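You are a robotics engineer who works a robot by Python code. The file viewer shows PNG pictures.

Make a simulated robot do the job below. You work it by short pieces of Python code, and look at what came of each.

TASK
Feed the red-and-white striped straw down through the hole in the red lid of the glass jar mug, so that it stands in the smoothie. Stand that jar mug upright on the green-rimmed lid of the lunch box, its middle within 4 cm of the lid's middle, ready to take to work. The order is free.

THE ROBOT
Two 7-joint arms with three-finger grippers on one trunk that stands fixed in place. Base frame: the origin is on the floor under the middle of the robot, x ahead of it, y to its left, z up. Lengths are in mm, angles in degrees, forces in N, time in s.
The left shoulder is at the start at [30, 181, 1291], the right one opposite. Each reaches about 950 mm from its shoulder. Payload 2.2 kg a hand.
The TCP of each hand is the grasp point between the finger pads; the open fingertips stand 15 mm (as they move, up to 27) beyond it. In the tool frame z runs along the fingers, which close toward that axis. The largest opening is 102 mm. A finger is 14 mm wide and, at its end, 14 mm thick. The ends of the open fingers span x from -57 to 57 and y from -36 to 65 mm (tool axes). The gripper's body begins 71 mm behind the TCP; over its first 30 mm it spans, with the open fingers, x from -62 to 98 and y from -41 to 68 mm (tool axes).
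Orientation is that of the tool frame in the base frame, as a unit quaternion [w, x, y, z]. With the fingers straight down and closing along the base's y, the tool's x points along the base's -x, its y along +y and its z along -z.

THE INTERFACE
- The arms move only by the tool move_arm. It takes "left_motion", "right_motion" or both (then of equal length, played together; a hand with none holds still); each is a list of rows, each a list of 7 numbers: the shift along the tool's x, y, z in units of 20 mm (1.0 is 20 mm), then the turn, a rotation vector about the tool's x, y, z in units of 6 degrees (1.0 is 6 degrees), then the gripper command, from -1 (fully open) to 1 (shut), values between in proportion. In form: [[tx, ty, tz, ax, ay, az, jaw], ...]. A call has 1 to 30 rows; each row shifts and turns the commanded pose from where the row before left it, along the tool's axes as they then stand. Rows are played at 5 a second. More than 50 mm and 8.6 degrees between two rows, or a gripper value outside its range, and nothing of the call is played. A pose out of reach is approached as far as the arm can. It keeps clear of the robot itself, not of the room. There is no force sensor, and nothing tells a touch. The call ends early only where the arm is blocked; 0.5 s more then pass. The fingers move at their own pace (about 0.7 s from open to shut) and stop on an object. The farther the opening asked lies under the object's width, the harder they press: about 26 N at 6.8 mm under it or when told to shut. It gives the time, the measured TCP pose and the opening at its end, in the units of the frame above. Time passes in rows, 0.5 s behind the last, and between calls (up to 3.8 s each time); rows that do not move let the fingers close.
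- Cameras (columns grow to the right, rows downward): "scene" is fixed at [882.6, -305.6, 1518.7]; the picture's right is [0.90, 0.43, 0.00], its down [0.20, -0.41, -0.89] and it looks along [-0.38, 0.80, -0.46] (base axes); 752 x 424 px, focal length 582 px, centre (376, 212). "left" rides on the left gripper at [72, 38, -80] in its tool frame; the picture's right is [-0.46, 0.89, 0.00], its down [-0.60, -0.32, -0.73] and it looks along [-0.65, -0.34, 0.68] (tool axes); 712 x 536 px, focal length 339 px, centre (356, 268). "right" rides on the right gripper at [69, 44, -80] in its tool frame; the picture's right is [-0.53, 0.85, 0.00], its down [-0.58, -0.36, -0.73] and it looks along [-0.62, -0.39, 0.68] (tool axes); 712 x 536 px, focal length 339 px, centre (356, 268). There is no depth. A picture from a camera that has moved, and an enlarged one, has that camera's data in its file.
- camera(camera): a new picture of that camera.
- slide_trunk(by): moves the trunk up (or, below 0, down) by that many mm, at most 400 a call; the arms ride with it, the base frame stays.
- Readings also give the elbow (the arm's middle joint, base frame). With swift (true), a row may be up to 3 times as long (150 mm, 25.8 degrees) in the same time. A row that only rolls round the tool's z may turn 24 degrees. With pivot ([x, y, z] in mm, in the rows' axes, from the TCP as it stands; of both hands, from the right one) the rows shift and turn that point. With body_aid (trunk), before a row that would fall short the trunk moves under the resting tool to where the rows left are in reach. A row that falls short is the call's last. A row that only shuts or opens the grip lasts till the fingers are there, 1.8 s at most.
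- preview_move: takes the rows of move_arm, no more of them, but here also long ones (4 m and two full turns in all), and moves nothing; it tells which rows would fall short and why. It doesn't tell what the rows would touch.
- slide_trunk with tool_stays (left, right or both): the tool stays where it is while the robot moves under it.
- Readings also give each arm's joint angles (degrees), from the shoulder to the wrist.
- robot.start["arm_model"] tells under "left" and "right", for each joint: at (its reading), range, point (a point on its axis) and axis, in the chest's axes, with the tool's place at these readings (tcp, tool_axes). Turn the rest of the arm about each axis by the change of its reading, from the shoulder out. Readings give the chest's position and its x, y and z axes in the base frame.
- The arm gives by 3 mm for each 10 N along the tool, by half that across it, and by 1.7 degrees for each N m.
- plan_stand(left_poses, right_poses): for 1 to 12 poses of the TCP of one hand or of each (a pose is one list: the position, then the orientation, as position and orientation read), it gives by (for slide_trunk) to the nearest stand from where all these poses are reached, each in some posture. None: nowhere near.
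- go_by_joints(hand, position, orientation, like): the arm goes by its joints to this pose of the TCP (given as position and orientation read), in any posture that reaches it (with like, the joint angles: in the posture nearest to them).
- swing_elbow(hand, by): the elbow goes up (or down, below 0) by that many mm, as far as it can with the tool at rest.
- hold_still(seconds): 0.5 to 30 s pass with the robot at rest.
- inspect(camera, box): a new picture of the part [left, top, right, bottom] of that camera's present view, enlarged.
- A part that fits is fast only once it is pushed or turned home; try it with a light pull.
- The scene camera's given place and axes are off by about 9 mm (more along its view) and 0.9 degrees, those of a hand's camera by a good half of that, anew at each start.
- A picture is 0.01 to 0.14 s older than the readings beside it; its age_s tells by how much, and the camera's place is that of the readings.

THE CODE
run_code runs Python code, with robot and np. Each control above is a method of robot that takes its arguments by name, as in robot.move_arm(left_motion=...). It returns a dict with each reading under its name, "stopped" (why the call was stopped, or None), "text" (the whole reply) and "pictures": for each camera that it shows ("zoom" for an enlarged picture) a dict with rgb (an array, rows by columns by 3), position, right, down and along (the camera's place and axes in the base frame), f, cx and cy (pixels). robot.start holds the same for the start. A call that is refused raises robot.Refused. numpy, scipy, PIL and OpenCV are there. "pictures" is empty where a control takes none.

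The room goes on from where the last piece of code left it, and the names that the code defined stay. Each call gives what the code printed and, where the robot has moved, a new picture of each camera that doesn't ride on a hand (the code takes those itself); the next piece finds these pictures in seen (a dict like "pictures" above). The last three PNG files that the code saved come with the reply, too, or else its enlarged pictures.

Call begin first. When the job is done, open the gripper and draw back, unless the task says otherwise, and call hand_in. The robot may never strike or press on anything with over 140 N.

Request:
begin()

```text
The code runs in /workdir/runs/start0.
time_s: 0.0
left_position: [362.0, 468.7, 1279.0]
left_orientation: [-0.001, 0.0, 1.0, 0.0]
left_finger_gap: 99.8
left_joint angles: [30.4, -5.9, 12.0, 100.7, -19.2, 63.9, -23.4]
left_elbow: [62.2, 323.9, 1629.6]
right_position: [495.0, 23.5, 1246.1]
right_orientation: [-0.001, 0.0, 1.0, 0.0]
right_finger_gap: 99.8
right_joint angles: [-28.9, 22.7, 20.4, 83.9, -19.5, 64.3, 39.2]
right_elbow: [230.1, -172.6, 1594.1]
trunk travel left (down, up): [-375.0, 165.0]
chest position: [3.9, 2.3, 1290.4]
chest axes: [[1.0, 0.0, -0.0024], [0.0, 1.0, -0.0014], [0.0024, 0.0014, 1.0]]
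at 0 s; pictures: scene
```

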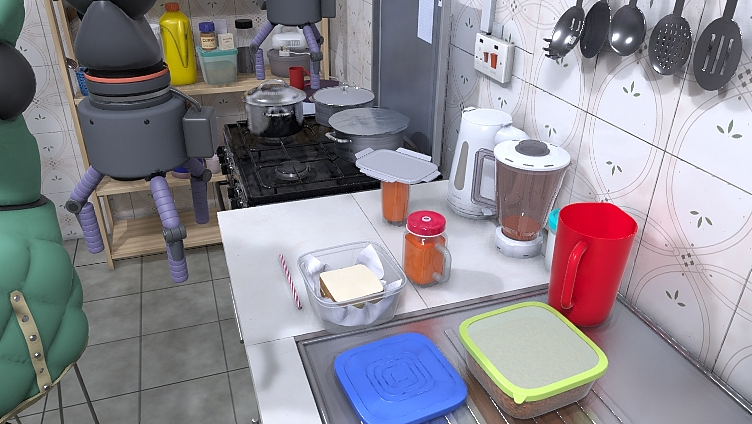

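```python
import numpy as np, json
from PIL import Image
print({k:(v if k not in('pictures','arm_model') else None) for k,v in robot.start.items()})
print(robot.start['arm_model'])
P={}
for c in ['scene','left','right']:
    r=robot.camera(camera=c)
    p=r['pictures'][c]; P[c]=p
    print(c,{k:v for k,v in p.items() if k!='rgb'})
    Image.fromarray(p['rgb']).save(f'{c}.png')
```

```text
{'stopped': None, 'text': 'time_s: 0.0\nleft_position: [362.0, 468.7, 1279.0]\nleft_orientation: [-0.001, 0.0, 1.0, 0.0]\nleft_finger_gap: 99.8\nleft_joint angles: [30.4, -5.9, 12.0, 100.7, -19.2, 63.9, -23.4]\nleft_elbow: [62.2, 323.9, 1629.6]\nright_position: [495.0, 23.5, 1246.1]\nright_orientation: [-0.001, 0.0, 1.0, 0.0]\nright_finger_gap: 99.8\nright_joint angles: [-28.9, 22.7, 20.4, 83.9, -19.5, 64.3, 39.2]\nright_elbow: [230.1, -172.6, 1594.1]\ntrunk travel left (down, up): [-375.0, 165.0]\nchest position: [3.9, 2.3, 1290.4]\nchest axes: [[1.0, 0.0, -0.0024], [0.0, 1.0, -0.0014], [0.0024, 0.0014, 1.0]]', 'time_s': 0.0, 'left_position': [362.0, 468.7, 1279.0], 'left_orientation': [-0.001, 0.0, 1.0, 0.0], 'left_finger_gap': 99.8, 'left_joint angles': [30.4, -5.9, 12.0, 100.7, -19.2, 63.9, -23.4], 'left_elbow': [62.2, 323.9, 1629.6], 'right_position': [495.0, 23.5, 1246.1], 'right_orientation': [-0.001, 0.0, 1.0, 0.0], 'right_finger_gap': 99.8, 'right_joint angles': [-28.9, 22.7, 20.4, 83.9, -19.5, 64.3, 39.2], 'right_elbow': [230.1, -172.6, 1594.1], 'trunk travel left (down, up)': [-375.0, 165.0], 'chest position': [3.9, 2.3, 1290.4], 'chest axes': [[1.0, 0.0, -0.0024], [0.0, 1.0, -0.0014], [0.0024, 0.0014, 1.0]], 'pictures': None, 'arm_model': None}
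{'left': {'at': [30.43, -5.88, 12.04, 100.67, -19.19, 63.94, -23.35], 'range': [[-129.0, 129.0], [-84.0, 118.0], [-26.0, 95.0], [2.0, 147.0], [-164.0, 164.0], [-115.0, 115.0], [-172.0, 172.0]], 'point': [[27.2, 122.2, -155.8], [26.9, 179.4, 1.7], [9.9, 233.9, 180.0], [59.4, 323.6, 341.2], [160.2, 380.8, 325.3], [354.4, 464.6, 222.9], [354.7, 464.7, 152.9]], 'axis': [[-0.0023, 0.3416, 0.9399], [-0.5058, 0.8104, -0.2957], [-0.5058, 0.8104, -0.2957], [-0.5058, 0.8104, -0.2957], [-0.8264, -0.3568, 0.4357], [-0.3964, 0.9181, 0.0001], [-0.0037, -0.0017, 1.0]], 'slides': [False, False, False, False, False, False, False], 'tcp': [355.2, 465.0, -5.6], 'tool_axes': [[-1.0, 0.0, -0.0037], [0.0, 1.0, 0.0017], [0.0037, 0.0017, -1.0]]}, 'right': {'at': [-28.91, 22.68, 20.43, 83.88, -19.47, 64.27, 39.17], 'range': [[-129.0, 129.0], [-84.0, 118.0], [-26.0, 95.0], [2.0, 147.0], [-164.0, 164.0], [-115.0, 115.0], [-172.0, 172.0]], 'point': [[27.2, -125.4, -156.1], [26.9, -183.1, 1.2], [89.6, -209.8, 175.5], [225.6, -177.2, 305.6], [323.0, -114.2, 290.4], [487.5, 19.6, 189.3], [487.8, 19.8, 119.3]], 'axis': [[0.0023, 0.3442, -0.9389], [-0.4842, 0.8218, 0.3001], [-0.4842, 0.8218, 0.3001], [-0.4842, 0.8218, 0.3001], [0.7002, 0.5697, -0.4303], [-0.6314, 0.7755, -0.0008], [0.0038, 0.002, -1.0]], 'slides': [False, False, False, False, False, False, False], 'tcp': [488.4, 20.1, -39.2], 'tool_axes': [[-1.0, 0.0002, -0.0038], [0.0002, 1.0, 0.002], [0.0038, 0.002, -1.0]]}}
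scene {'position': array([ 882.6, -305.6, 1518.7]), 'right': array([0.9019, 0.4319, 0.    ]), 'down': array([ 0.1987, -0.4149, -0.8879]), 'along': array([-0.3835,  0.8008, -0.4601]), 'f': 582.5, 'cx': 376.0, 'cy': 212.0, 'age_s': 0.125}
left {'position': array([ 289.6,  505.9, 1359.7]), 'right': array([ 0.4648,  0.8853, -0.0021]), 'down': array([ 0.6056, -0.3163,  0.7302]), 'along': array([ 0.6458, -0.3407, -0.6833]), 'f': 339.4, 'cx': 356.0, 'cy': 268.0, 'age_s': 0.1}
right {'position': array([ 425.4,   66.7, 1326.1]), 'right': array([ 0.5347,  0.8451, -0.0017]), 'down': array([ 0.5773, -0.3638,  0.7311]), 'along': array([ 0.6171, -0.3919, -0.6823]), 'f': 339.4, 'cx': 356.0, 'cy': 268.0, 'age_s': 0.099}
at 0 s; pictures: scene.png, left.png, right.png
```

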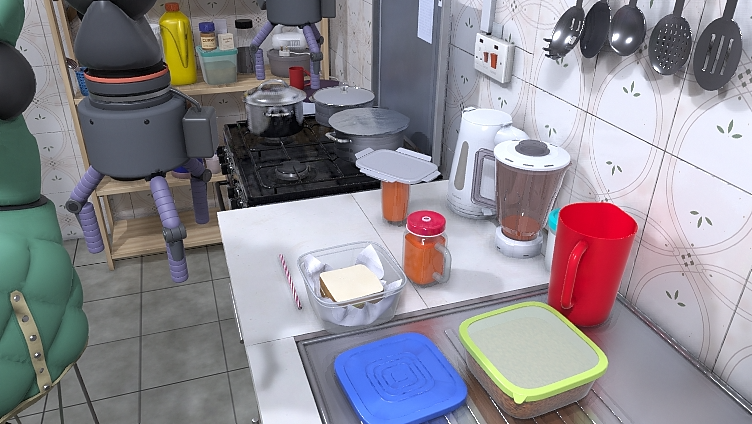

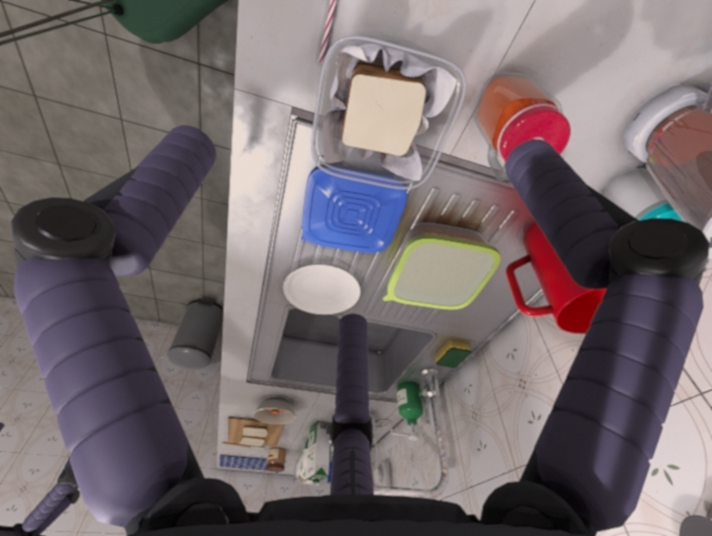

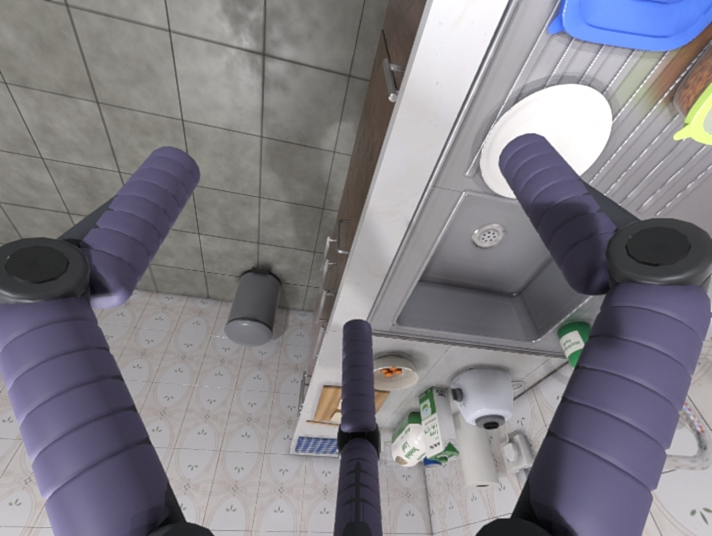

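```python
def zoom(cam,box,name):
    r=robot.inspect(camera=cam,box=box)
    p=r['pictures']['zoom']
    Image.fromarray(p['rgb']).save(name+'.png')
    print(name,p['rgb'].shape,{k:v for k,v in p.items() if k!='rgb'})
    return p
z1=zoom('scene',[370,190,490,300],'z1')
z2=zoom('scene',[250,230,420,340],'z2')
z3=zoom('left',[440,40,600,200],'z3')
```

```text
z1 (424, 752, 3) {'position': array([ 882.6, -305.6, 1518.7]), 'right': array([0.9019, 0.4319, 0.    ]), 'down': array([ 0.1987, -0.4149, -0.8879]), 'along': array([-0.3835,  0.8008, -0.4601]), 'f': 2245.1, 'cx': 167.9, 'cy': 84.8, 'age_s': 0.125}
z2 (424, 752, 3) {'position': array([ 882.6, -305.6, 1518.7]), 'right': array([0.9019, 0.4319, 0.    ]), 'down': array([ 0.1987, -0.4149, -0.8879]), 'along': array([-0.3835,  0.8008, -0.4601]), 'f': 2245.1, 'cx': 534.0, 'cy': -69.4, 'age_s': 0.125}
z3 (536, 712, 3) {'position': array([ 289.6,  505.9, 1359.7]), 'right': array([ 0.4648,  0.8853, -0.0021]), 'down': array([ 0.6056, -0.3163,  0.7302]), 'along': array([ 0.6458, -0.3407, -0.6833]), 'f': 1137.2, 'cx': -193.4, 'cy': 763.8, 'age_s': 0.1}
at 0 s; pictures: z1.png, z2.png, z3.png
```

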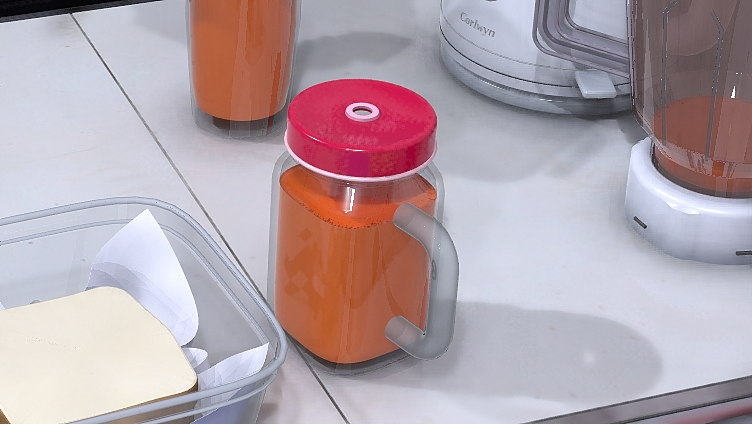

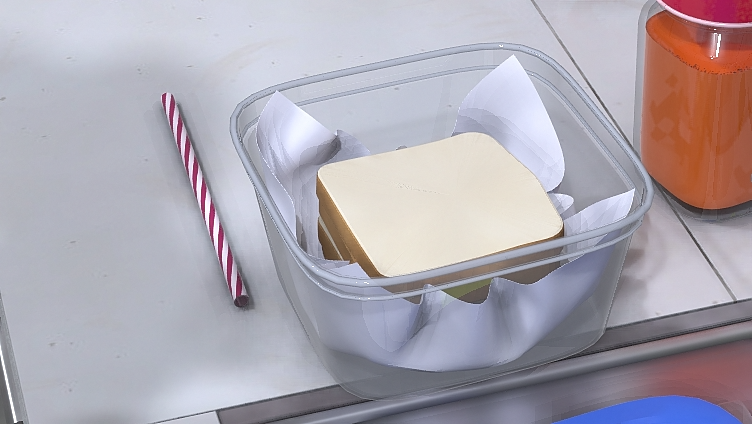

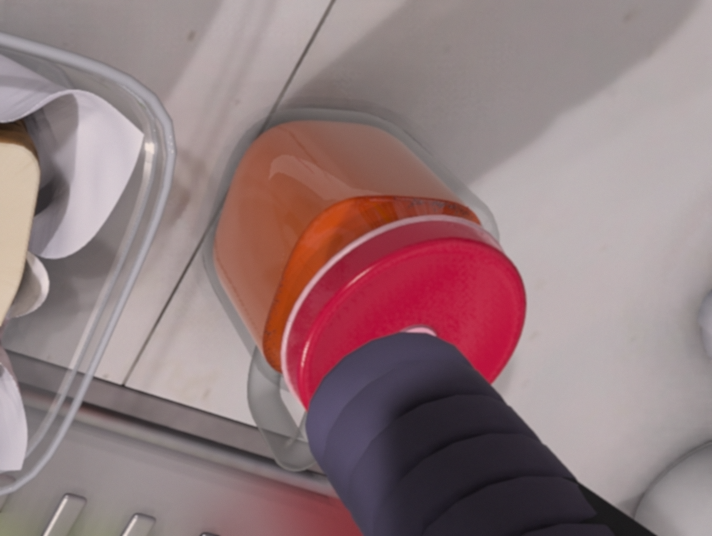

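```python
from scipy.spatial.transform import Rotation as Rot
np.set_printoptions(precision=2,suppress=True,linewidth=150)
def ray(p,u,v):
    d=np.array(p['along'])+np.array(p['right'])*(u-p['cx'])/p['f']+np.array(p['down'])*(v-p['cy'])/p['f']
    return np.array(p['position'],float),d/np.linalg.norm(d)
def tri(*obs):
    A=np.zeros((3,3));b=np.zeros(3);rs=[]
    for p,u,v in obs:
        o,d=ray(p,u,v);M=np.eye(3)-np.outer(d,d);A+=M;b+=M@o;rs.append((o,M))
    x=np.linalg.solve(A,b)
    return x,np.array([np.linalg.norm(M@(x-o)) for o,M in rs])
def onz(p,u,v,z):
    o,d=ray(p,u,v);return o+d*(z-o[2])/d[2]
def proj(p,x):
    d=np.array(x)-p['position'];a=d@p['along']
    return np.array([p['cx']+p['f']*(d@p['right'])/a,p['cy']+p['f']*(d@p['down'])/a])
print('hole',tri((z1,362,111),(z3,417,338)))
print('straw end',tri((z2,241,301),(P['left'],321,61)))
print('tile joint',tri((z2,735,299),(z3,124,385)))
print('green tab',tri((P['scene'],519,401),(P['left'],385,299)))
print('green ctr',tri((P['scene'],532,345),(P['left'],443,272)))
print('blue ctr',tri((P['scene'],399,376),(P['left'],353,213)))
```

```text
hole (array([546.67, 604.94, 999.62]), array([5.69, 5.69]))
straw end (array([388.07, 405.2 , 879.94]), array([1.63, 1.63]))
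tile joint (array([593.35, 513.62, 873.  ]), array([2.63, 2.63]))
green tab (array([805.67, 301.36, 930.33]), array([0.28, 0.28]))
green ctr (array([794.13, 430.94, 921.64]), array([2.86, 2.86]))
blue ctr (array([618.03, 327.3 , 876.74]), array([1.01, 1.01]))
at 0 s; pictures: none, as the robot has not moved
```

```python
S=P['scene']
print('straw', onz(z2,168,96,879), onz(z2,241,301,879), np.linalg.norm(onz(z2,168,96,879)-onz(z2,241,301,879)))
print('counter edge',onz(S,218,212,875),onz(S,262,423,875),onz(S,448,181,875))
print('wall',onz(S,620,292,875),onz(S,751,400,875))
print('red jug base',onz(S,578,308,872),'blender',onz(S,520,243,875),'kettle',onz(S,475,205,875),'glass',onz(S,396,218,875))
for uv in [(232,120),(520,45),(655,190),(340,298)]: print('box rim',onz(z2,*uv,945))
def q2R(q): return Rot.from_quat([q[1],q[2],q[3],q[0]]).as_matrix()
def R2q(R):
    q=Rot.from_matrix(R).as_quat(); return [float(q[3]),float(q[0]),float(q[1]),float(q[2])]
ST=dict(robot.start)
JAW={'left':-1.0,'right':-1.0}
def upd(r):
    for k,v in r.items():
        if k not in('pictures','text'): ST[k]=v
    return r
def pose(h): return np.array(ST[h+'_position'],float),q2R(ST[h+'_orientation'])
def rows_between(p0,R0,p1,R1,jaw,step=25,astep=6,nmin=1):
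    rv=Rot.from_matrix(R0.T@R1).as_rotvec()
    n=max(nmin,int(np.ceil(np.linalg.norm(p1-p0)/step)),int(np.ceil(np.degrees(np.linalg.norm(rv))/astep)))
    rows=[];R=R0.copy();dR=Rot.from_rotvec(rv/n).as_matrix()
    for i in range(n):
        t=R.T@((p1-p0)/n)
        rows.append([*(t/20).tolist(),*(np.degrees(rv/n)/6).tolist(),float(jaw)])
        R=R@dR
    return rows
def show(h):
    p,R=pose(h)
    print(h,'p',p,'x',R[:,0].round(3),'z',R[:,2].round(3),'gap',ST[h+'_finger_gap'],'q',ST[h+'_joint angles'],'elb',ST[h+'_elbow'],'t',ST['time_s'],'stop',ST.get('stopped'))
def play(h,rows,**kw):
    for i in range(0,len(rows),30):
        r=upd(robot.move_arm(**{h+'_motion':rows[i:i+30]},**kw))
        if r['stopped']:
            print('STOPPED',r['text']);break
    JAW[h]=rows[-1][6]
    return r
def goto(h,p1,R1=None,jaw=None,step=25,astep=6,nmin=1,quiet=False):
    p0,R0=pose(h)
    if R1 is None:R1=R0
    if jaw is None:jaw=JAW[h]
    r=play(h,rows_between(p0,R0,np.array(p1,float),R1,jaw,step,astep,nmin))
    if not quiet: show(h)
    return r
def prev(h,wps):
    p0,R0=pose(h);rows=[]
    for p1,R1 in wps:
        rows+=rows_between(p0,R0,np.array(p1,float),R1,JAW[h],step=100,astep=20);p0,R0=np.array(p1,float),R1
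    r=robot.preview_move(**{h+'_motion':rows});print(r['text'])
def Rdown(yaw):  # yaw 0: tool x along -x
    return Rot.from_euler('z',yaw,degrees=True).as_matrix()@np.diag([-1.,1,-1])
LOG=[]
def snap(c,name=None):
    r=robot.camera(camera=c);p=r['pictures'][c]
    if c!='scene': p['tcp']=pose(c)
    if name: Image.fromarray(p['rgb']).save(name+'.png'); P[name]=p
    return p
def zoom(cam,box,name):
    r=robot.inspect(camera=cam,box=[int(round(b)) for b in box])
    p=r['pictures']['zoom']
    if cam!='scene': p['tcp']=pose(cam)
    Image.fromarray(p['rgb']).save(name+'.png');P[name]=p
    return p
prev('left',[([450,600,1200],Rdown(0))])
prev('left',[([794,431,1150],Rdown(0)),([794,431,1020],Rdown(0))])
```

```text
straw [254.61 546.29 879.  ] [388.61 407.28 879.  ] 193.07053924367978
counter edge [  3.81 650.86 875.  ] [480.74 160.45 875.  ] [ 441.99 1060.65  875.  ]
wall [906.47 717.09 875.  ] [1107.82  509.03  875.  ]
red jug base [842.09 635.18 872.  ] blender [692.33 817.86 875.  ] kettle [549.45 953.63 875.  ] glass [401.81 807.4  875.  ]
box rim [359.24 453.29 945.  ]
box rim [452.33 576.46 945.  ]
box rim [564.56 485.73 945.  ]
box rim [476.14 353.56 945.  ]
every row is in reach
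left hand would fall short: row 4, 5, 6, 7 (row 4: the arm is stretched; short by 6.0 mm and 0.0 degrees; no clear posture reaches the last pose from here; with body_aid the robot looks for a place from which the rows are in reach)
at 0 s; pictures: scene
```

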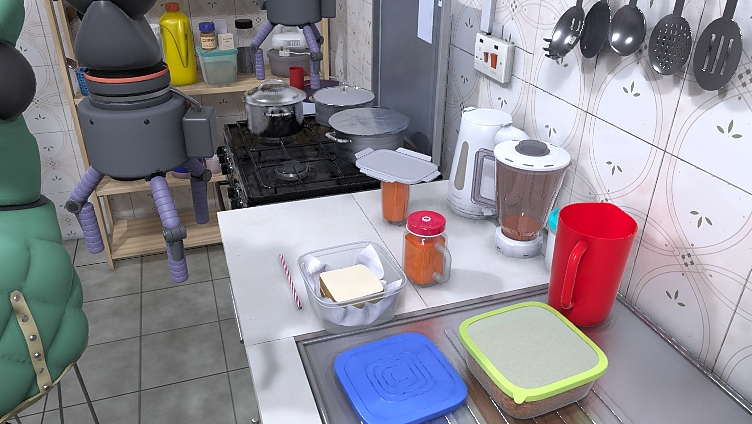

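```python
P['L0']=P['left'];P['L0']['tcp']=pose('left')
goto('left',[470,480,1230],Rdown(0))
snap('left','L1')
goto('left',[560,560,1230],Rdown(0))
snap('left','L2')
```

```text
left p [ 468.   478.4 1231.9] x [-1.  0.  0.] z [-0.  0. -1.] gap 99.8 q [26.7, 11.5, 12.1, 85.2, -20.0, 63.2, -18.9] elb [163.9, 361.6, 1589.2] t 2.5 stop None
left p [ 560.4  560.3 1232. ] x [-1.  0. -0.] z [ 0. -0. -1.] gap 99.8 q [29.3, 35.6, 2.8, 55.3, -17.7, 76.7, -26.7] elb [252.2, 393.2, 1504.7] t 4.1 stop None
at 4 s; pictures: scene, L1.png, L2.png
```

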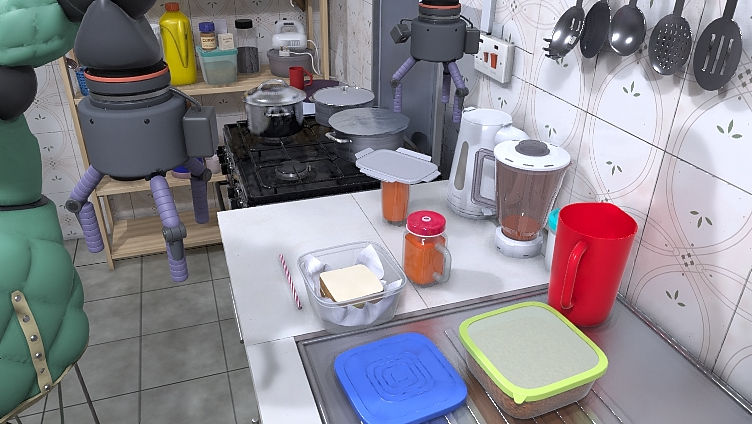

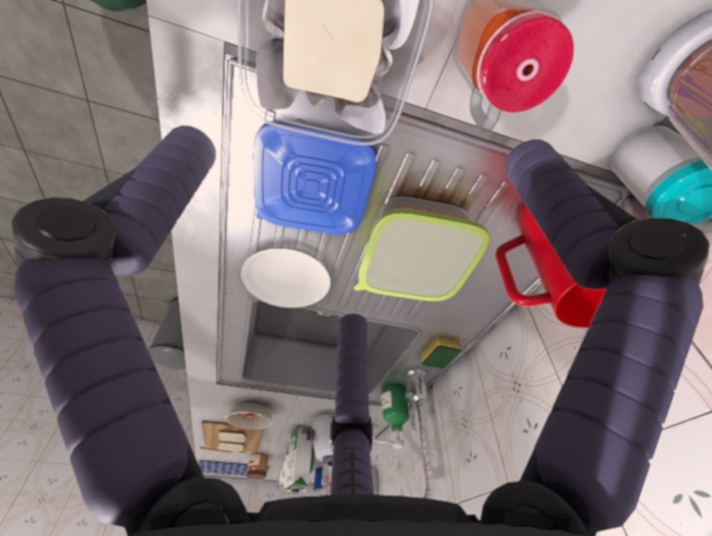

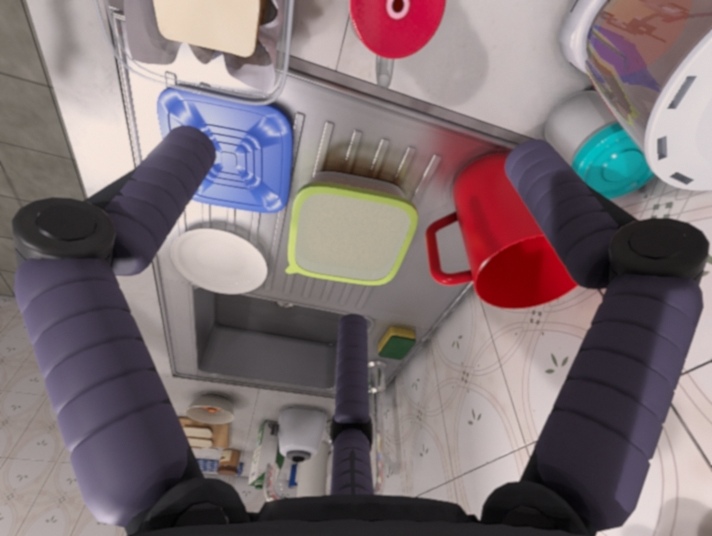

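```python
import cv2
CAM0={'left':np.array([72.,38,-80]),'right':np.array([69.,44,-80])}
def zoomat(cam,X,half,name):
    p=snap(cam)
    u,v=proj(p,X);H,W=p['rgb'].shape[:2]
    hw=half*W/H
    u=np.clip(u,hw,W-hw);v=np.clip(v,half,H-half)
    return zoom(cam,[u-hw,v-half,u+hw,v+half],name)
def settle(t=0.6): upd(robot.hold_still(seconds=t))
HOLE=np.array([547,605,1000.])
def montage(names,out,cols=2,scale=1.0):
    ims=[P[n]['rgb'] if isinstance(n,str) else n for n in names]
    h=max(i.shape[0] for i in ims);w=max(i.shape[1] for i in ims)
    rows=(len(ims)+cols-1)//cols
    M=np.zeros((rows*h,cols*w,3),np.uint8)
    for k,i in enumerate(ims): M[(k//cols)*h:(k//cols)*h+i.shape[0],(k%cols)*w:(k%cols)*w+i.shape[1]]=i
    if scale!=1:M=cv2.resize(M,None,fx=scale,fy=scale,interpolation=cv2.INTER_AREA)
    Image.fromarray(M).save(out+'.png')
settle();show('left')
zoomat('left',HOLE,70,'H0');snap('left','F0')
for k,(p,yaw) in enumerate([([450,620,1180],0),([400,660,1180],0),([470,500,1160],45),([420,520,1180],60)]):
    goto('left',p,Rdown(yaw),quiet=True);settle();show('left')
    zoomat('left',HOLE,80,f'H{k+1}');snap('left',f'F{k+1}')
montage(['H1','H2','H3','H4'],'mH');montage(['F1','F2','F3','F4'],'mF')
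```

```text
left p [ 560.9  560.3 1231.5] x [-1.  0. -0.] z [ 0. -0. -1.] gap 99.8 q [29.3, 35.6, 2.8, 55.3, -17.7, 76.5, -26.6] elb [254.8, 396.0, 1506.8] t 4.7 stop None
left p [ 447.5  620.6 1178.6] x [-1.  0. -0.] z [ 0. -0. -1.] gap 99.8 q [41.7, 24.1, 9.0, 70.5, -16.4, 63.6, -36.0] elb [187.3, 420.3, 1533.6] t 6.9 stop None
left p [ 401.9  659.7 1179.6] x [-1.  0. -0.] z [ 0.  0. -1.] gap 99.8 q [47.7, 22.5, 8.7, 71.2, -15.1, 63.0, -42.6] elb [163.4, 429.1, 1533.7] t 8.8 stop None
left p [ 470.5  500.  1160.1] x [-0.71 -0.71 -0.  ] z [-0.    0.01 -1.  ] gap 99.8 q [31.0, 15.0, 17.5, 83.0, -21.2, 55.7, 24.8] elb [182.6, 376.4, 1558.2] t 11.6 stop None
left p [ 419.1  521.  1179.9] x [-0.5  -0.87  0.  ] z [ 0.01 -0.01 -1.  ] gap 99.8 q [35.7, 7.9, 18.2, 88.3, -19.4, 54.9, 34.1] elb [144.3, 374.5, 1577.9] t 13.3 stop None
at 13 s; pictures: scene, F4.png, mH.png, mF.png
```

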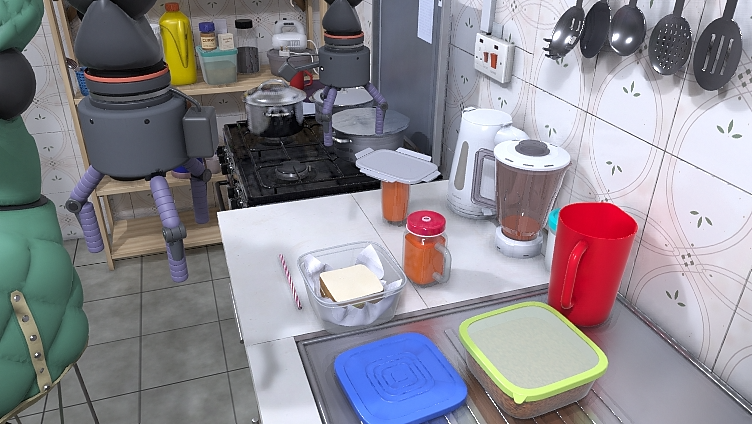

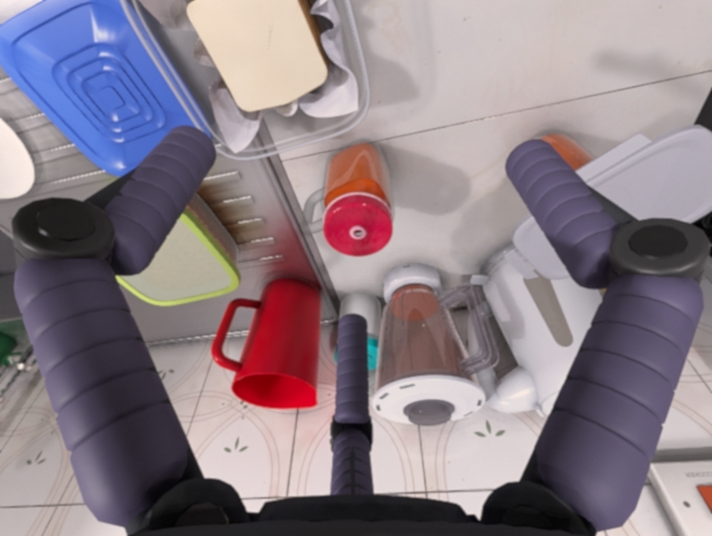

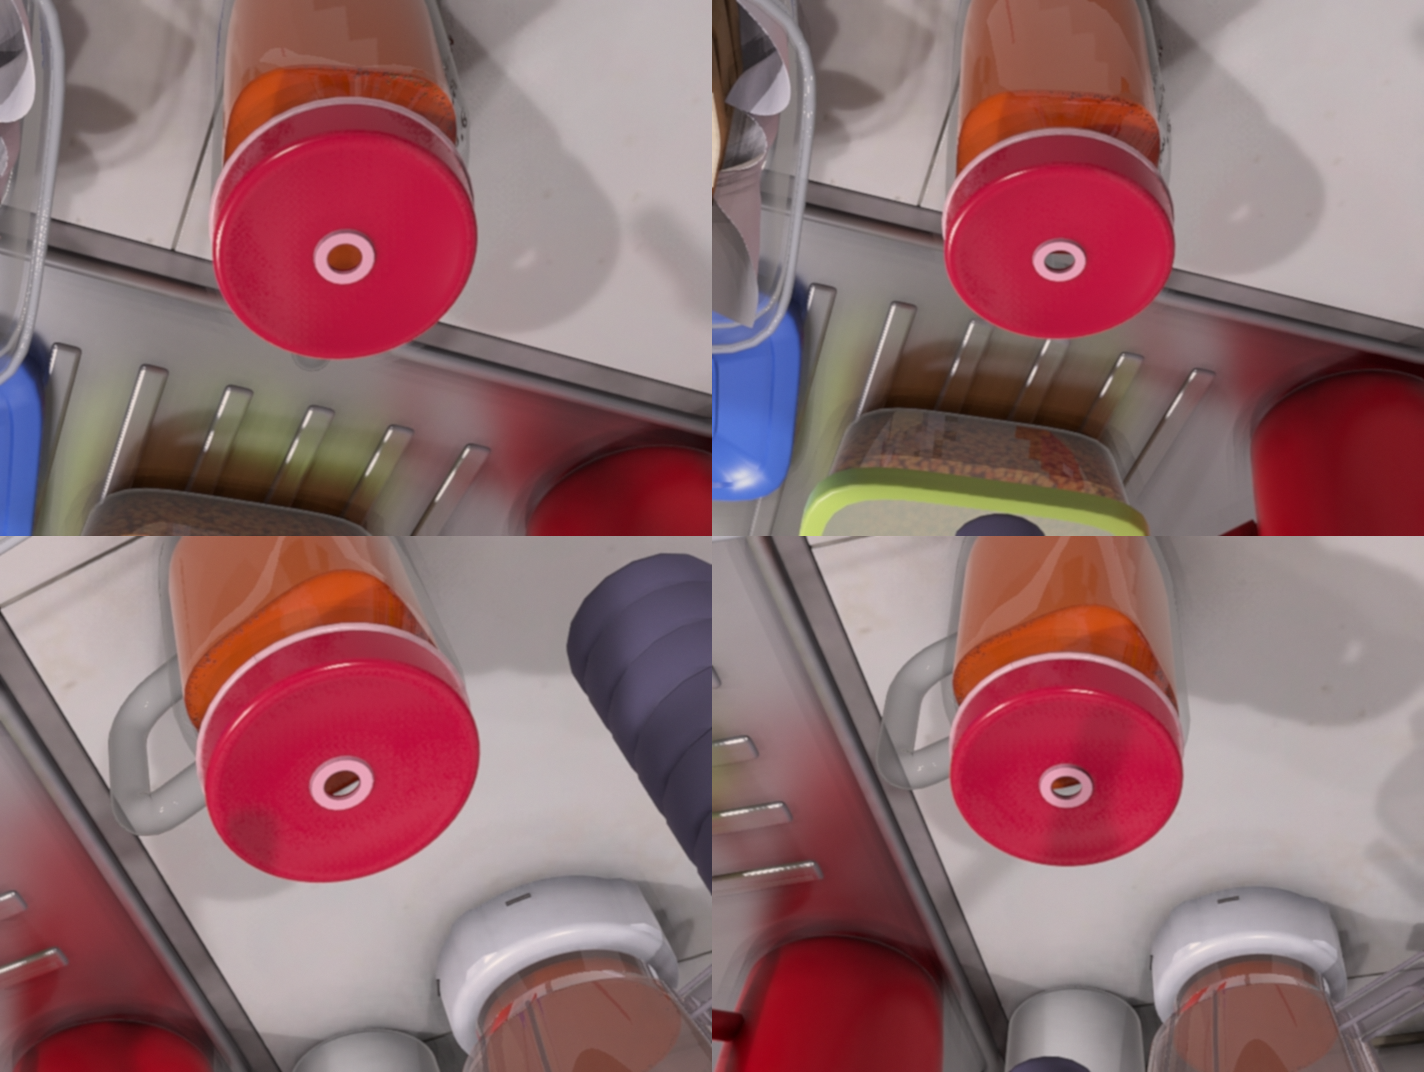

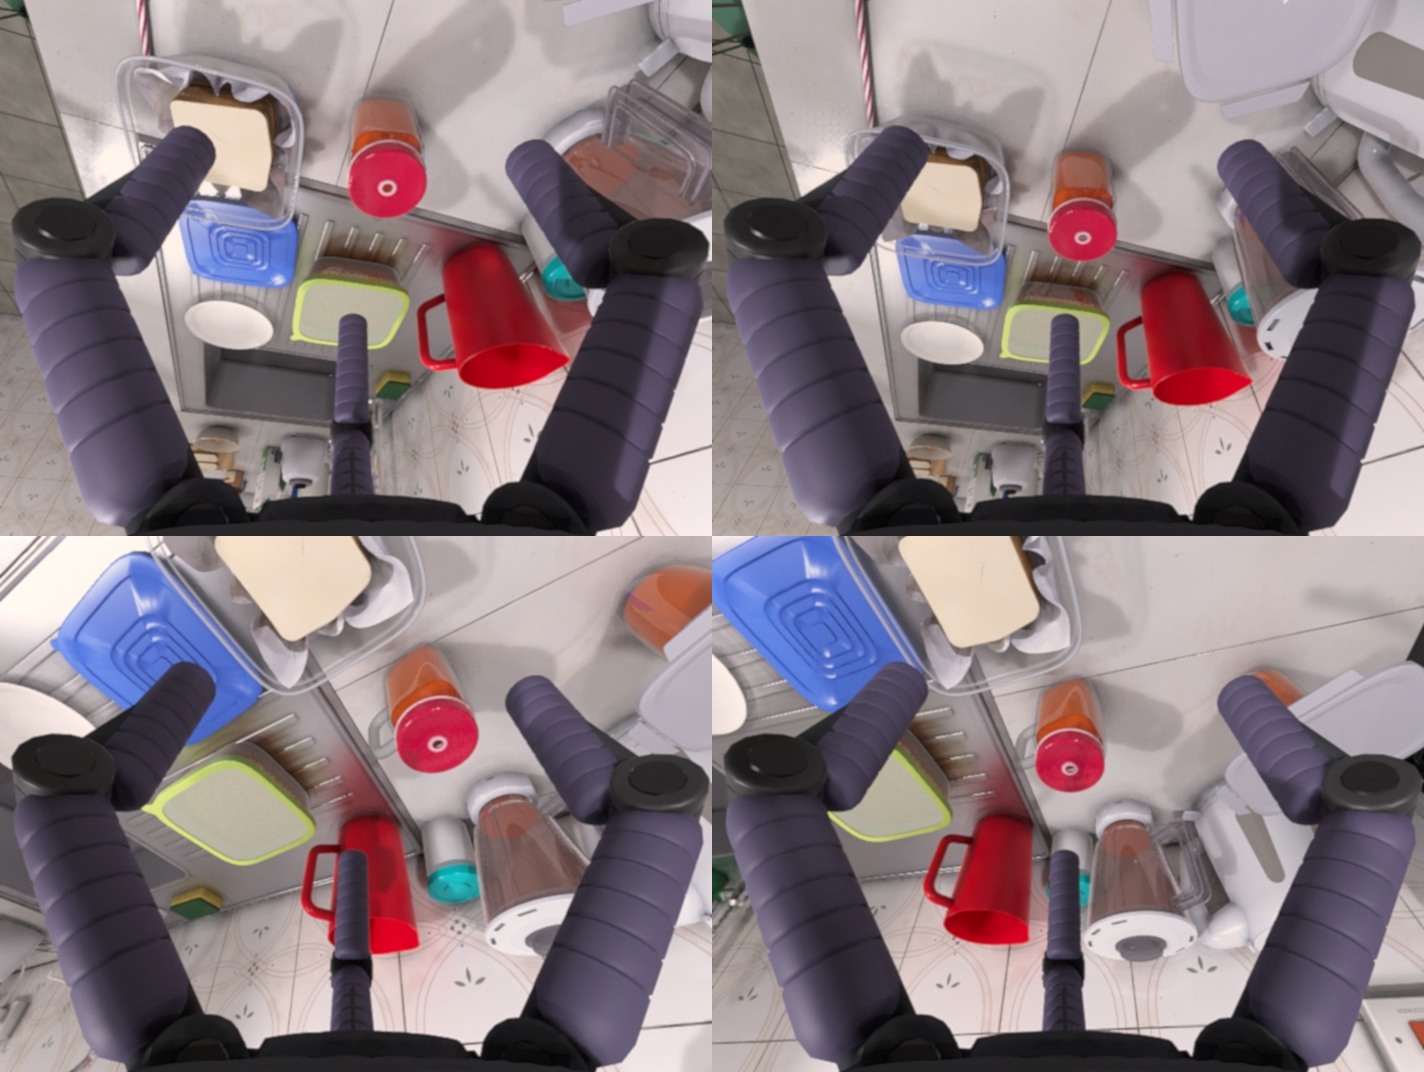

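```python
for k,(p,yaw) in enumerate([([520,520,1170],100),([600,500,1200],140),([520,660,1200],-45),([440,560,1130],20)]):
    prev('left',[(p,Rdown(yaw))]) if k==0 else None
    if k==2: goto('left',[480,560,1200],Rdown(40),quiet=True,astep=8)
    goto('left',p,Rdown(yaw),quiet=True,astep=8);settle();show('left')
    zoomat('left',HOLE,80,f'H{k+5}');snap('left',f'F{k+5}')
def ring(p,guess=None,rad=None):
    im=p['rgb'].astype(float)
    red=((im[...,0]>110)&(im[...,1]<0.42*im[...,0])&(im[...,2]>im[...,1]*1.15)).astype(np.uint8)
    cs,h=cv2.findContours(red,cv2.RETR_CCOMP,cv2.CHAIN_APPROX_NONE)
    best=None
    for c,hh in zip(cs,h[0]):
        if hh[3]<0 or len(c)<40: continue
        e=cv2.fitEllipse(c);a=cv2.contourArea(c)
        if abs(a/(np.pi*e[1][0]*e[1][1]/4)-1)>0.08: continue
        if guess is not None and np.linalg.norm(np.array(e[0])-guess)>rad: continue
        if best is None or a>best[0]:best=(a,e)
    return best[1] if best else None
OBS=[]
for k in range(9):
    p=P[f'H{k}'];e=ring(p,proj(p,HOLE),120);print(k,e)
    if e:OBS.append((p,e[0][0]+.5,e[0][1]+.5))
print(tri(*OBS))
montage(['F5','F6','F7','F8'],'mF')
```

```text
every row is in reach
left p [ 519.5  519.7 1171.5] x [ 0.17 -0.98 -0.  ] z [-0. -0. -1.] gap 99.8 q [29.6, 23.3, 15.3, 70.1, -19.8, 62.5, 78.2] elb [223.3, 384.7, 1527.4] t 15.9 stop None
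left p [ 600.9  499.5 1198.6] x [ 0.77 -0.64  0.  ] z [ 0.  0. -1.] gap 99.8 q [23.7, 35.6, 9.9, 53.4, -19.1, 73.3, 120.5] elb [276.3, 371.6, 1492.7] t 18.1 stop None
left p [ 521.6  659.4 1199.7] x [-0.7   0.71 -0.  ] z [-0. -0. -1.] gap 99.8 q [39.2, 43.5, 0.1, 44.2, -15.6, 79.6, -83.3] elb [253.9, 434.7, 1459.8] t 24.7 stop None
left p [ 440.1  557.9 1129.7] x [-0.94 -0.34 -0.  ] z [-0.  0. -1.] gap 99.8 q [38.9, 16.4, 19.1, 80.1, -19.7, 52.9, -8.6] elb [181.9, 401.2, 1539.5] t 27.7 stop None
0 None
1 ((343.71307373046875, 256.4654235839844), (55.59954833984375, 63.051292419433594), 80.87503814697266)
2 ((346.68475341796875, 259.6538391113281), (44.20460510253906, 54.81711959838867), 90.01061248779297)
3 ((341.1330261230469, 246.5742950439453), (53.84450912475586, 66.87924194335938), 71.42984771728516)
4 ((353.60943603515625, 249.59945678710938), (45.19969940185547, 55.62129211425781), 93.67560577392578)
5 ((362.0494079589844, 239.0318603515625), (59.75649642944336, 65.51969909667969), 90.68465423583984)
6 ((374.3242492675781, 247.4554901123047), (51.658607482910156, 57.84717559814453), 82.83782196044922)
7 ((352.9902038574219, 272.4541015625), (62.85374450683594, 65.1445083618164), 60.433685302734375)
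8 ((336.5471496582031, 247.844482421875), (56.2977294921875, 70.94306182861328), 76.05467224121094)
(array([545.28, 601.46, 994.94]), array([1.23, 1.9 , 0.66, 1.23, 1.51, 2.65, 2.32, 0.91]))
at 28 s; pictures: scene, H8.png, F8.png, mF.png
```

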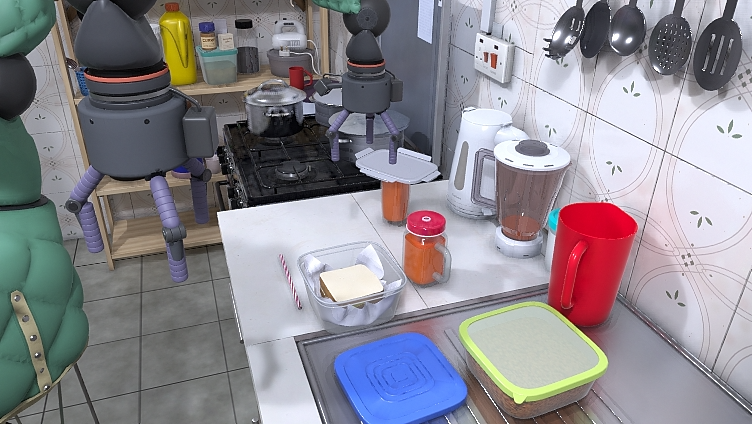

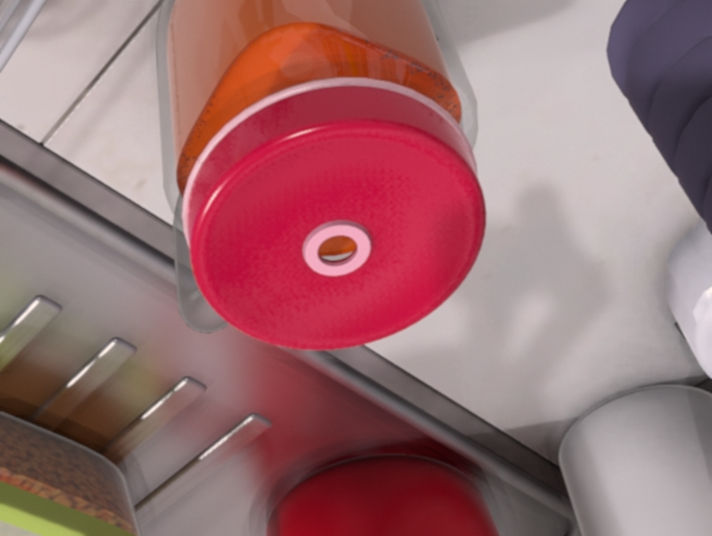

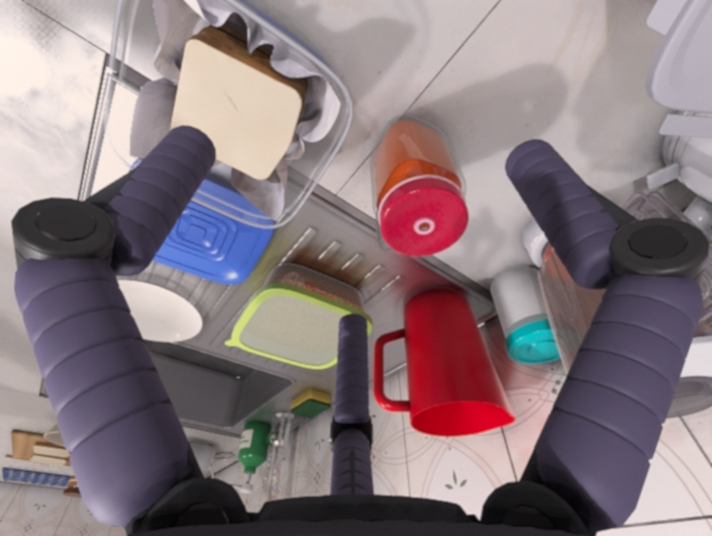

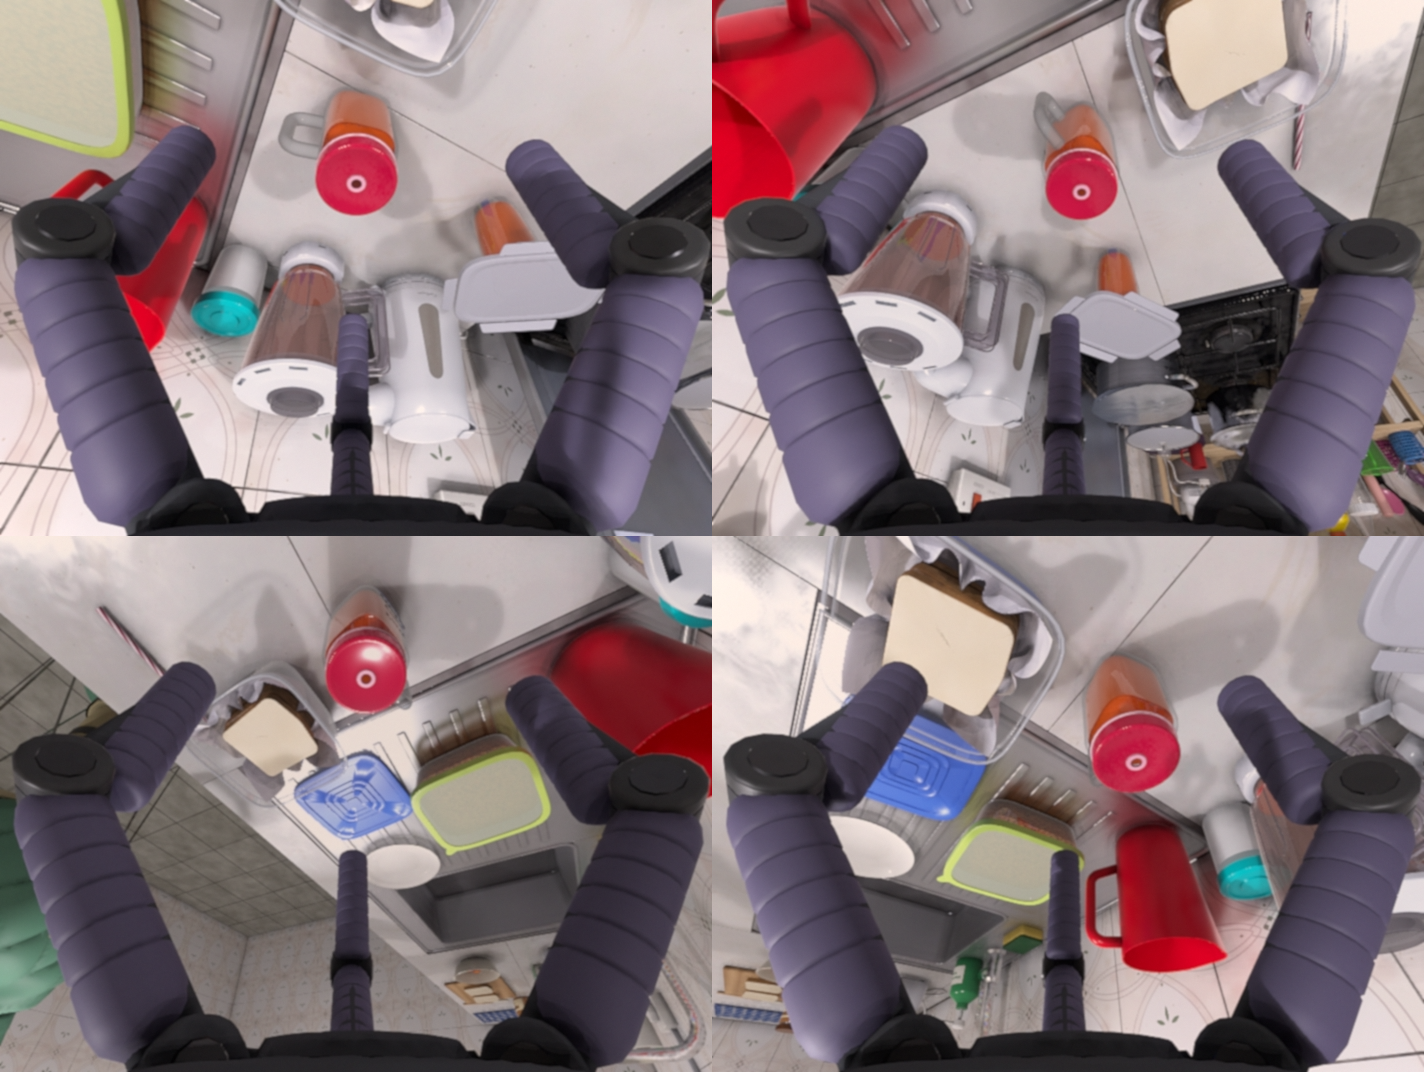

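```python
from scipy.optimize import least_squares
def corr(p,c):
    # c: 3 shift (camera axes), 3 rotvec deg (camera axes)
    A=np.stack([p['right'],p['down'],p['along']],1).astype(float)
    U,_,Vt=np.linalg.svd(A);A=U@Vt
    q=dict(p);q['position']=p['position']+A@c[:3]
    B=A@Rot.from_rotvec(np.radians(c[3:6])).as_matrix()
    q['right'],q['down'],q['along']=B[:,0],B[:,1],B[:,2]
    return q
names=['L0','L1','F0']+[f'F{k}' for k in range(1,9)]
stack=np.stack([P[n]['rgb'].astype(float) for n in names])
sift=cv2.SIFT_create(contrastThreshold=0.015)
mask=np.full((536,712),255,np.uint8)
for poly in [[(0,190),(90,185),(175,115),(225,140),(150,280),(205,470),(330,490),(330,305),(375,305),(380,490),(520,470),(590,300),(495,170),(530,130),(640,210),(712,215),(712,536),(0,536)]]:
    cv2.fillPoly(mask,[np.array(poly)],0)
KP={n:sift.detectAndCompute(cv2.cvtColor(P[n]['rgb'],cv2.COLOR_RGB2GRAY),mask) for n in names}
bf=cv2.BFMatcher();M=[]
for i,a in enumerate(names):
    for b in names[i+1:]:
        for m,n in bf.knnMatch(KP[a][1],KP[b][1],k=2):
            if m.distance<0.7*n.distance:
                ua=np.array(KP[a][0][m.queryIdx].pt)+.25;ub=np.array(KP[b][0][m.trainIdx].pt)+.25
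                x,e=tri((P[a],*ua),(P[b],*ub))
                dist=(x-P[a]['position'])@P[a]['along']
                if dist>120 and e.max()/dist<0.012: M.append((a,b,ua,ub))
print(len(M))
def res(x):
    c=x[:6];Q={n:corr(P[n],c) for n in names};out=[]
    for a,b,ua,ub in M:
        oa,da=ray(Q[a],*ua);ob,db=ray(Q[b],*ub)
        t=ob-oa;t/=np.linalg.norm(t)
        na=np.cross(t,da);nb=np.cross(t,db)
        out.append((na@db)/np.sqrt(na@na+nb@nb)*339/0.7)
    for p,u,v in OBS:
        out+=list((proj(corr(p,c),x[6:9])-[u,v])*339/p['f']/0.3)
    out+=list(c[:3]/3)+list(c[3:]/0.35)
    return np.array(out)
s=least_squares(res,np.r_[np.zeros(6),545,601,995],loss='soft_l1')
print(s.x,np.median(np.abs(s.fun[:len(M)]))*.7,s.fun[len(M):]*0.3)
print(np.sqrt(np.diag(np.linalg.inv(s.jac.T@s.jac))))
CL=s.x[:6];HOLE=s.x[6:9]
```

```text
1866
[ -0.29  -2.56   5.93   0.8   -0.18  -0.17 545.8  600.73 984.19] 0.41381832735486607 [-0.42  0.59 -0.28 -0.83  0.74 -0.41 -0.5  -0.36 -0.34  0.25 -1.21 -0.01 -0.39 -0.13  0.48  0.49 -0.03 -0.26  0.59  0.69 -0.16 -0.14]
[0.23 3.92 3.69 0.05 0.04 0.03 0.27 0.2  5.38]
at 28 s; pictures: none, as the robot has not moved
```

```python
def Rtilt(az,tilt,yaw):
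    # tool down with given yaw, then leaned so the fingers point toward azimuth az by tilt
    a=np.radians(az);ax=np.array([np.sin(a),-np.cos(a),0])
    return Rot.from_rotvec(ax*np.radians(tilt)).as_matrix()@Rdown(yaw)
def lookpose(R,X,dist,uv=(356,200)):
    # TCP position so that X shows at pixel uv of the left camera at distance dist
    al=np.array([-0.65,-0.34,0.68]);ri=np.array([-0.46,0.89,0]);dn=np.array([-0.6,-0.32,-0.73])
    d=al+ri*(uv[0]-356)/339+dn*(uv[1]-268)/339;d/=np.linalg.norm(d)
    return X-R@(CAM0['left']+d*dist)
cands=[(Rtilt(0,-25,0),330,(356,200)),(Rtilt(45,35,20),330,(356,90)),(Rtilt(100,35,20),330,(280,180)),(Rtilt(-20,35,60),330,(420,150)),(Rtilt(45,40,110),330,(356,220))]
for R,d,uv in cands:
    p=lookpose(R,HOLE,d,uv);print(p,R[:,2],'wrist',p-228*R[:,2],'cam',p+R@CAM0['left'])
    prev('left',[(p,R)])
```

```text
[ 534.92  651.99 1196.13] [-0.42  0.   -0.91] wrist [ 631.28  651.99 1402.76] cam [ 503.48  689.99 1299.06]
left hand would fall short: row 2 (row 2: the arm is stretched; short by 34.0 mm and 7.0 degrees; no clear posture reaches the last pose from here; it does with the tool turned by [19.0, -21.0, -9.0] degrees about the base axes; with body_aid the robot looks for a place from which the rows are in reach)
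[ 425.79  512.04 1162.95] [ 0.41  0.41 -0.82] wrist [ 333.32  419.56 1349.72] cam [ 318.98  496.96 1200.26]
every row is in reach
[ 485.    556.87 1195.06] [-0.1   0.56 -0.82] wrist [ 507.71  428.08 1381.82] cam [ 413.1   518.32 1274.88]
every row is in reach
[ 405.47  553.76 1155.59] [ 0.54 -0.2  -0.82] wrist [ 282.58  598.49 1342.36] cam [ 301.93  523.02 1192.49]
every row is in reach
[ 466.17  411.56 1054.45] [ 0.45  0.45 -0.77] wrist [ 362.54  307.93 1229.1 ] cam [ 429.46  305.27 1074.03]
every row is in reach
at 28 s; pictures: scene
```

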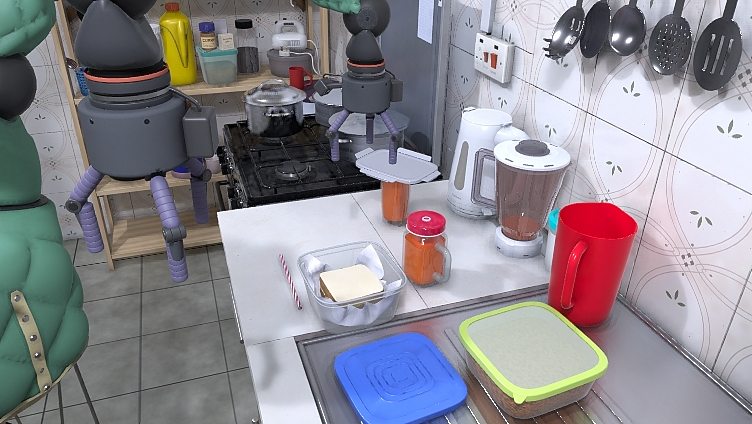

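```python
for k,(R,d,uv) in enumerate(cands[1:]):
    p=lookpose(R,HOLE,d,uv)
    goto('left',p,R,quiet=True,astep=7);settle();show('left')
    zoomat('left',HOLE-[0,0,40*(k==3)],100 if k==3 else 80,f'H{k+9}');snap('left',f'F{k+9}')
montage(['H9','H10','H11','H12'],'mH');montage(['F9','F10','F11','F12'],'mF')
```

```text
left p [ 425.4  512.9 1164.2] x [-0.83 -0.22 -0.52] z [ 0.4   0.41 -0.82] gap 99.8 q [34.0, -20.3, 51.2, 96.4, -77.7, 19.3, 49.6] elb [82.2, 324.5, 1580.0] t 30.0 stop None
left p [ 484.6  559.1 1194.5] x [-0.94 -0.31 -0.1 ] z [-0.1   0.57 -0.82] gap 99.8 q [23.0, 10.1, 32.7, 74.5, -62.7, 62.0, 29.9] elb [204.9, 354.8, 1546.3] t 32.3 stop None
left p [ 405.9  551.7 1155.9] x [-0.47 -0.88 -0.1 ] z [ 0.54 -0.19 -0.82] gap 99.8 q [56.1, -1.8, 33.8, 87.0, 35.9, 42.1, -24.9] elb [99.1, 390.8, 1563.2] t 35.7 stop None
left p [ 465.5  411.6 1054. ] x [ 0.41 -0.87 -0.27] z [ 0.46  0.45 -0.77] gap 99.8 q [22.9, -27.9, 90.8, 75.0, 73.5, -28.4, -2.9] elb [119.1, 289.8, 1480.1] t 38.6 stop None
at 39 s; pictures: scene, F12.png, mH.png, mF.png
```

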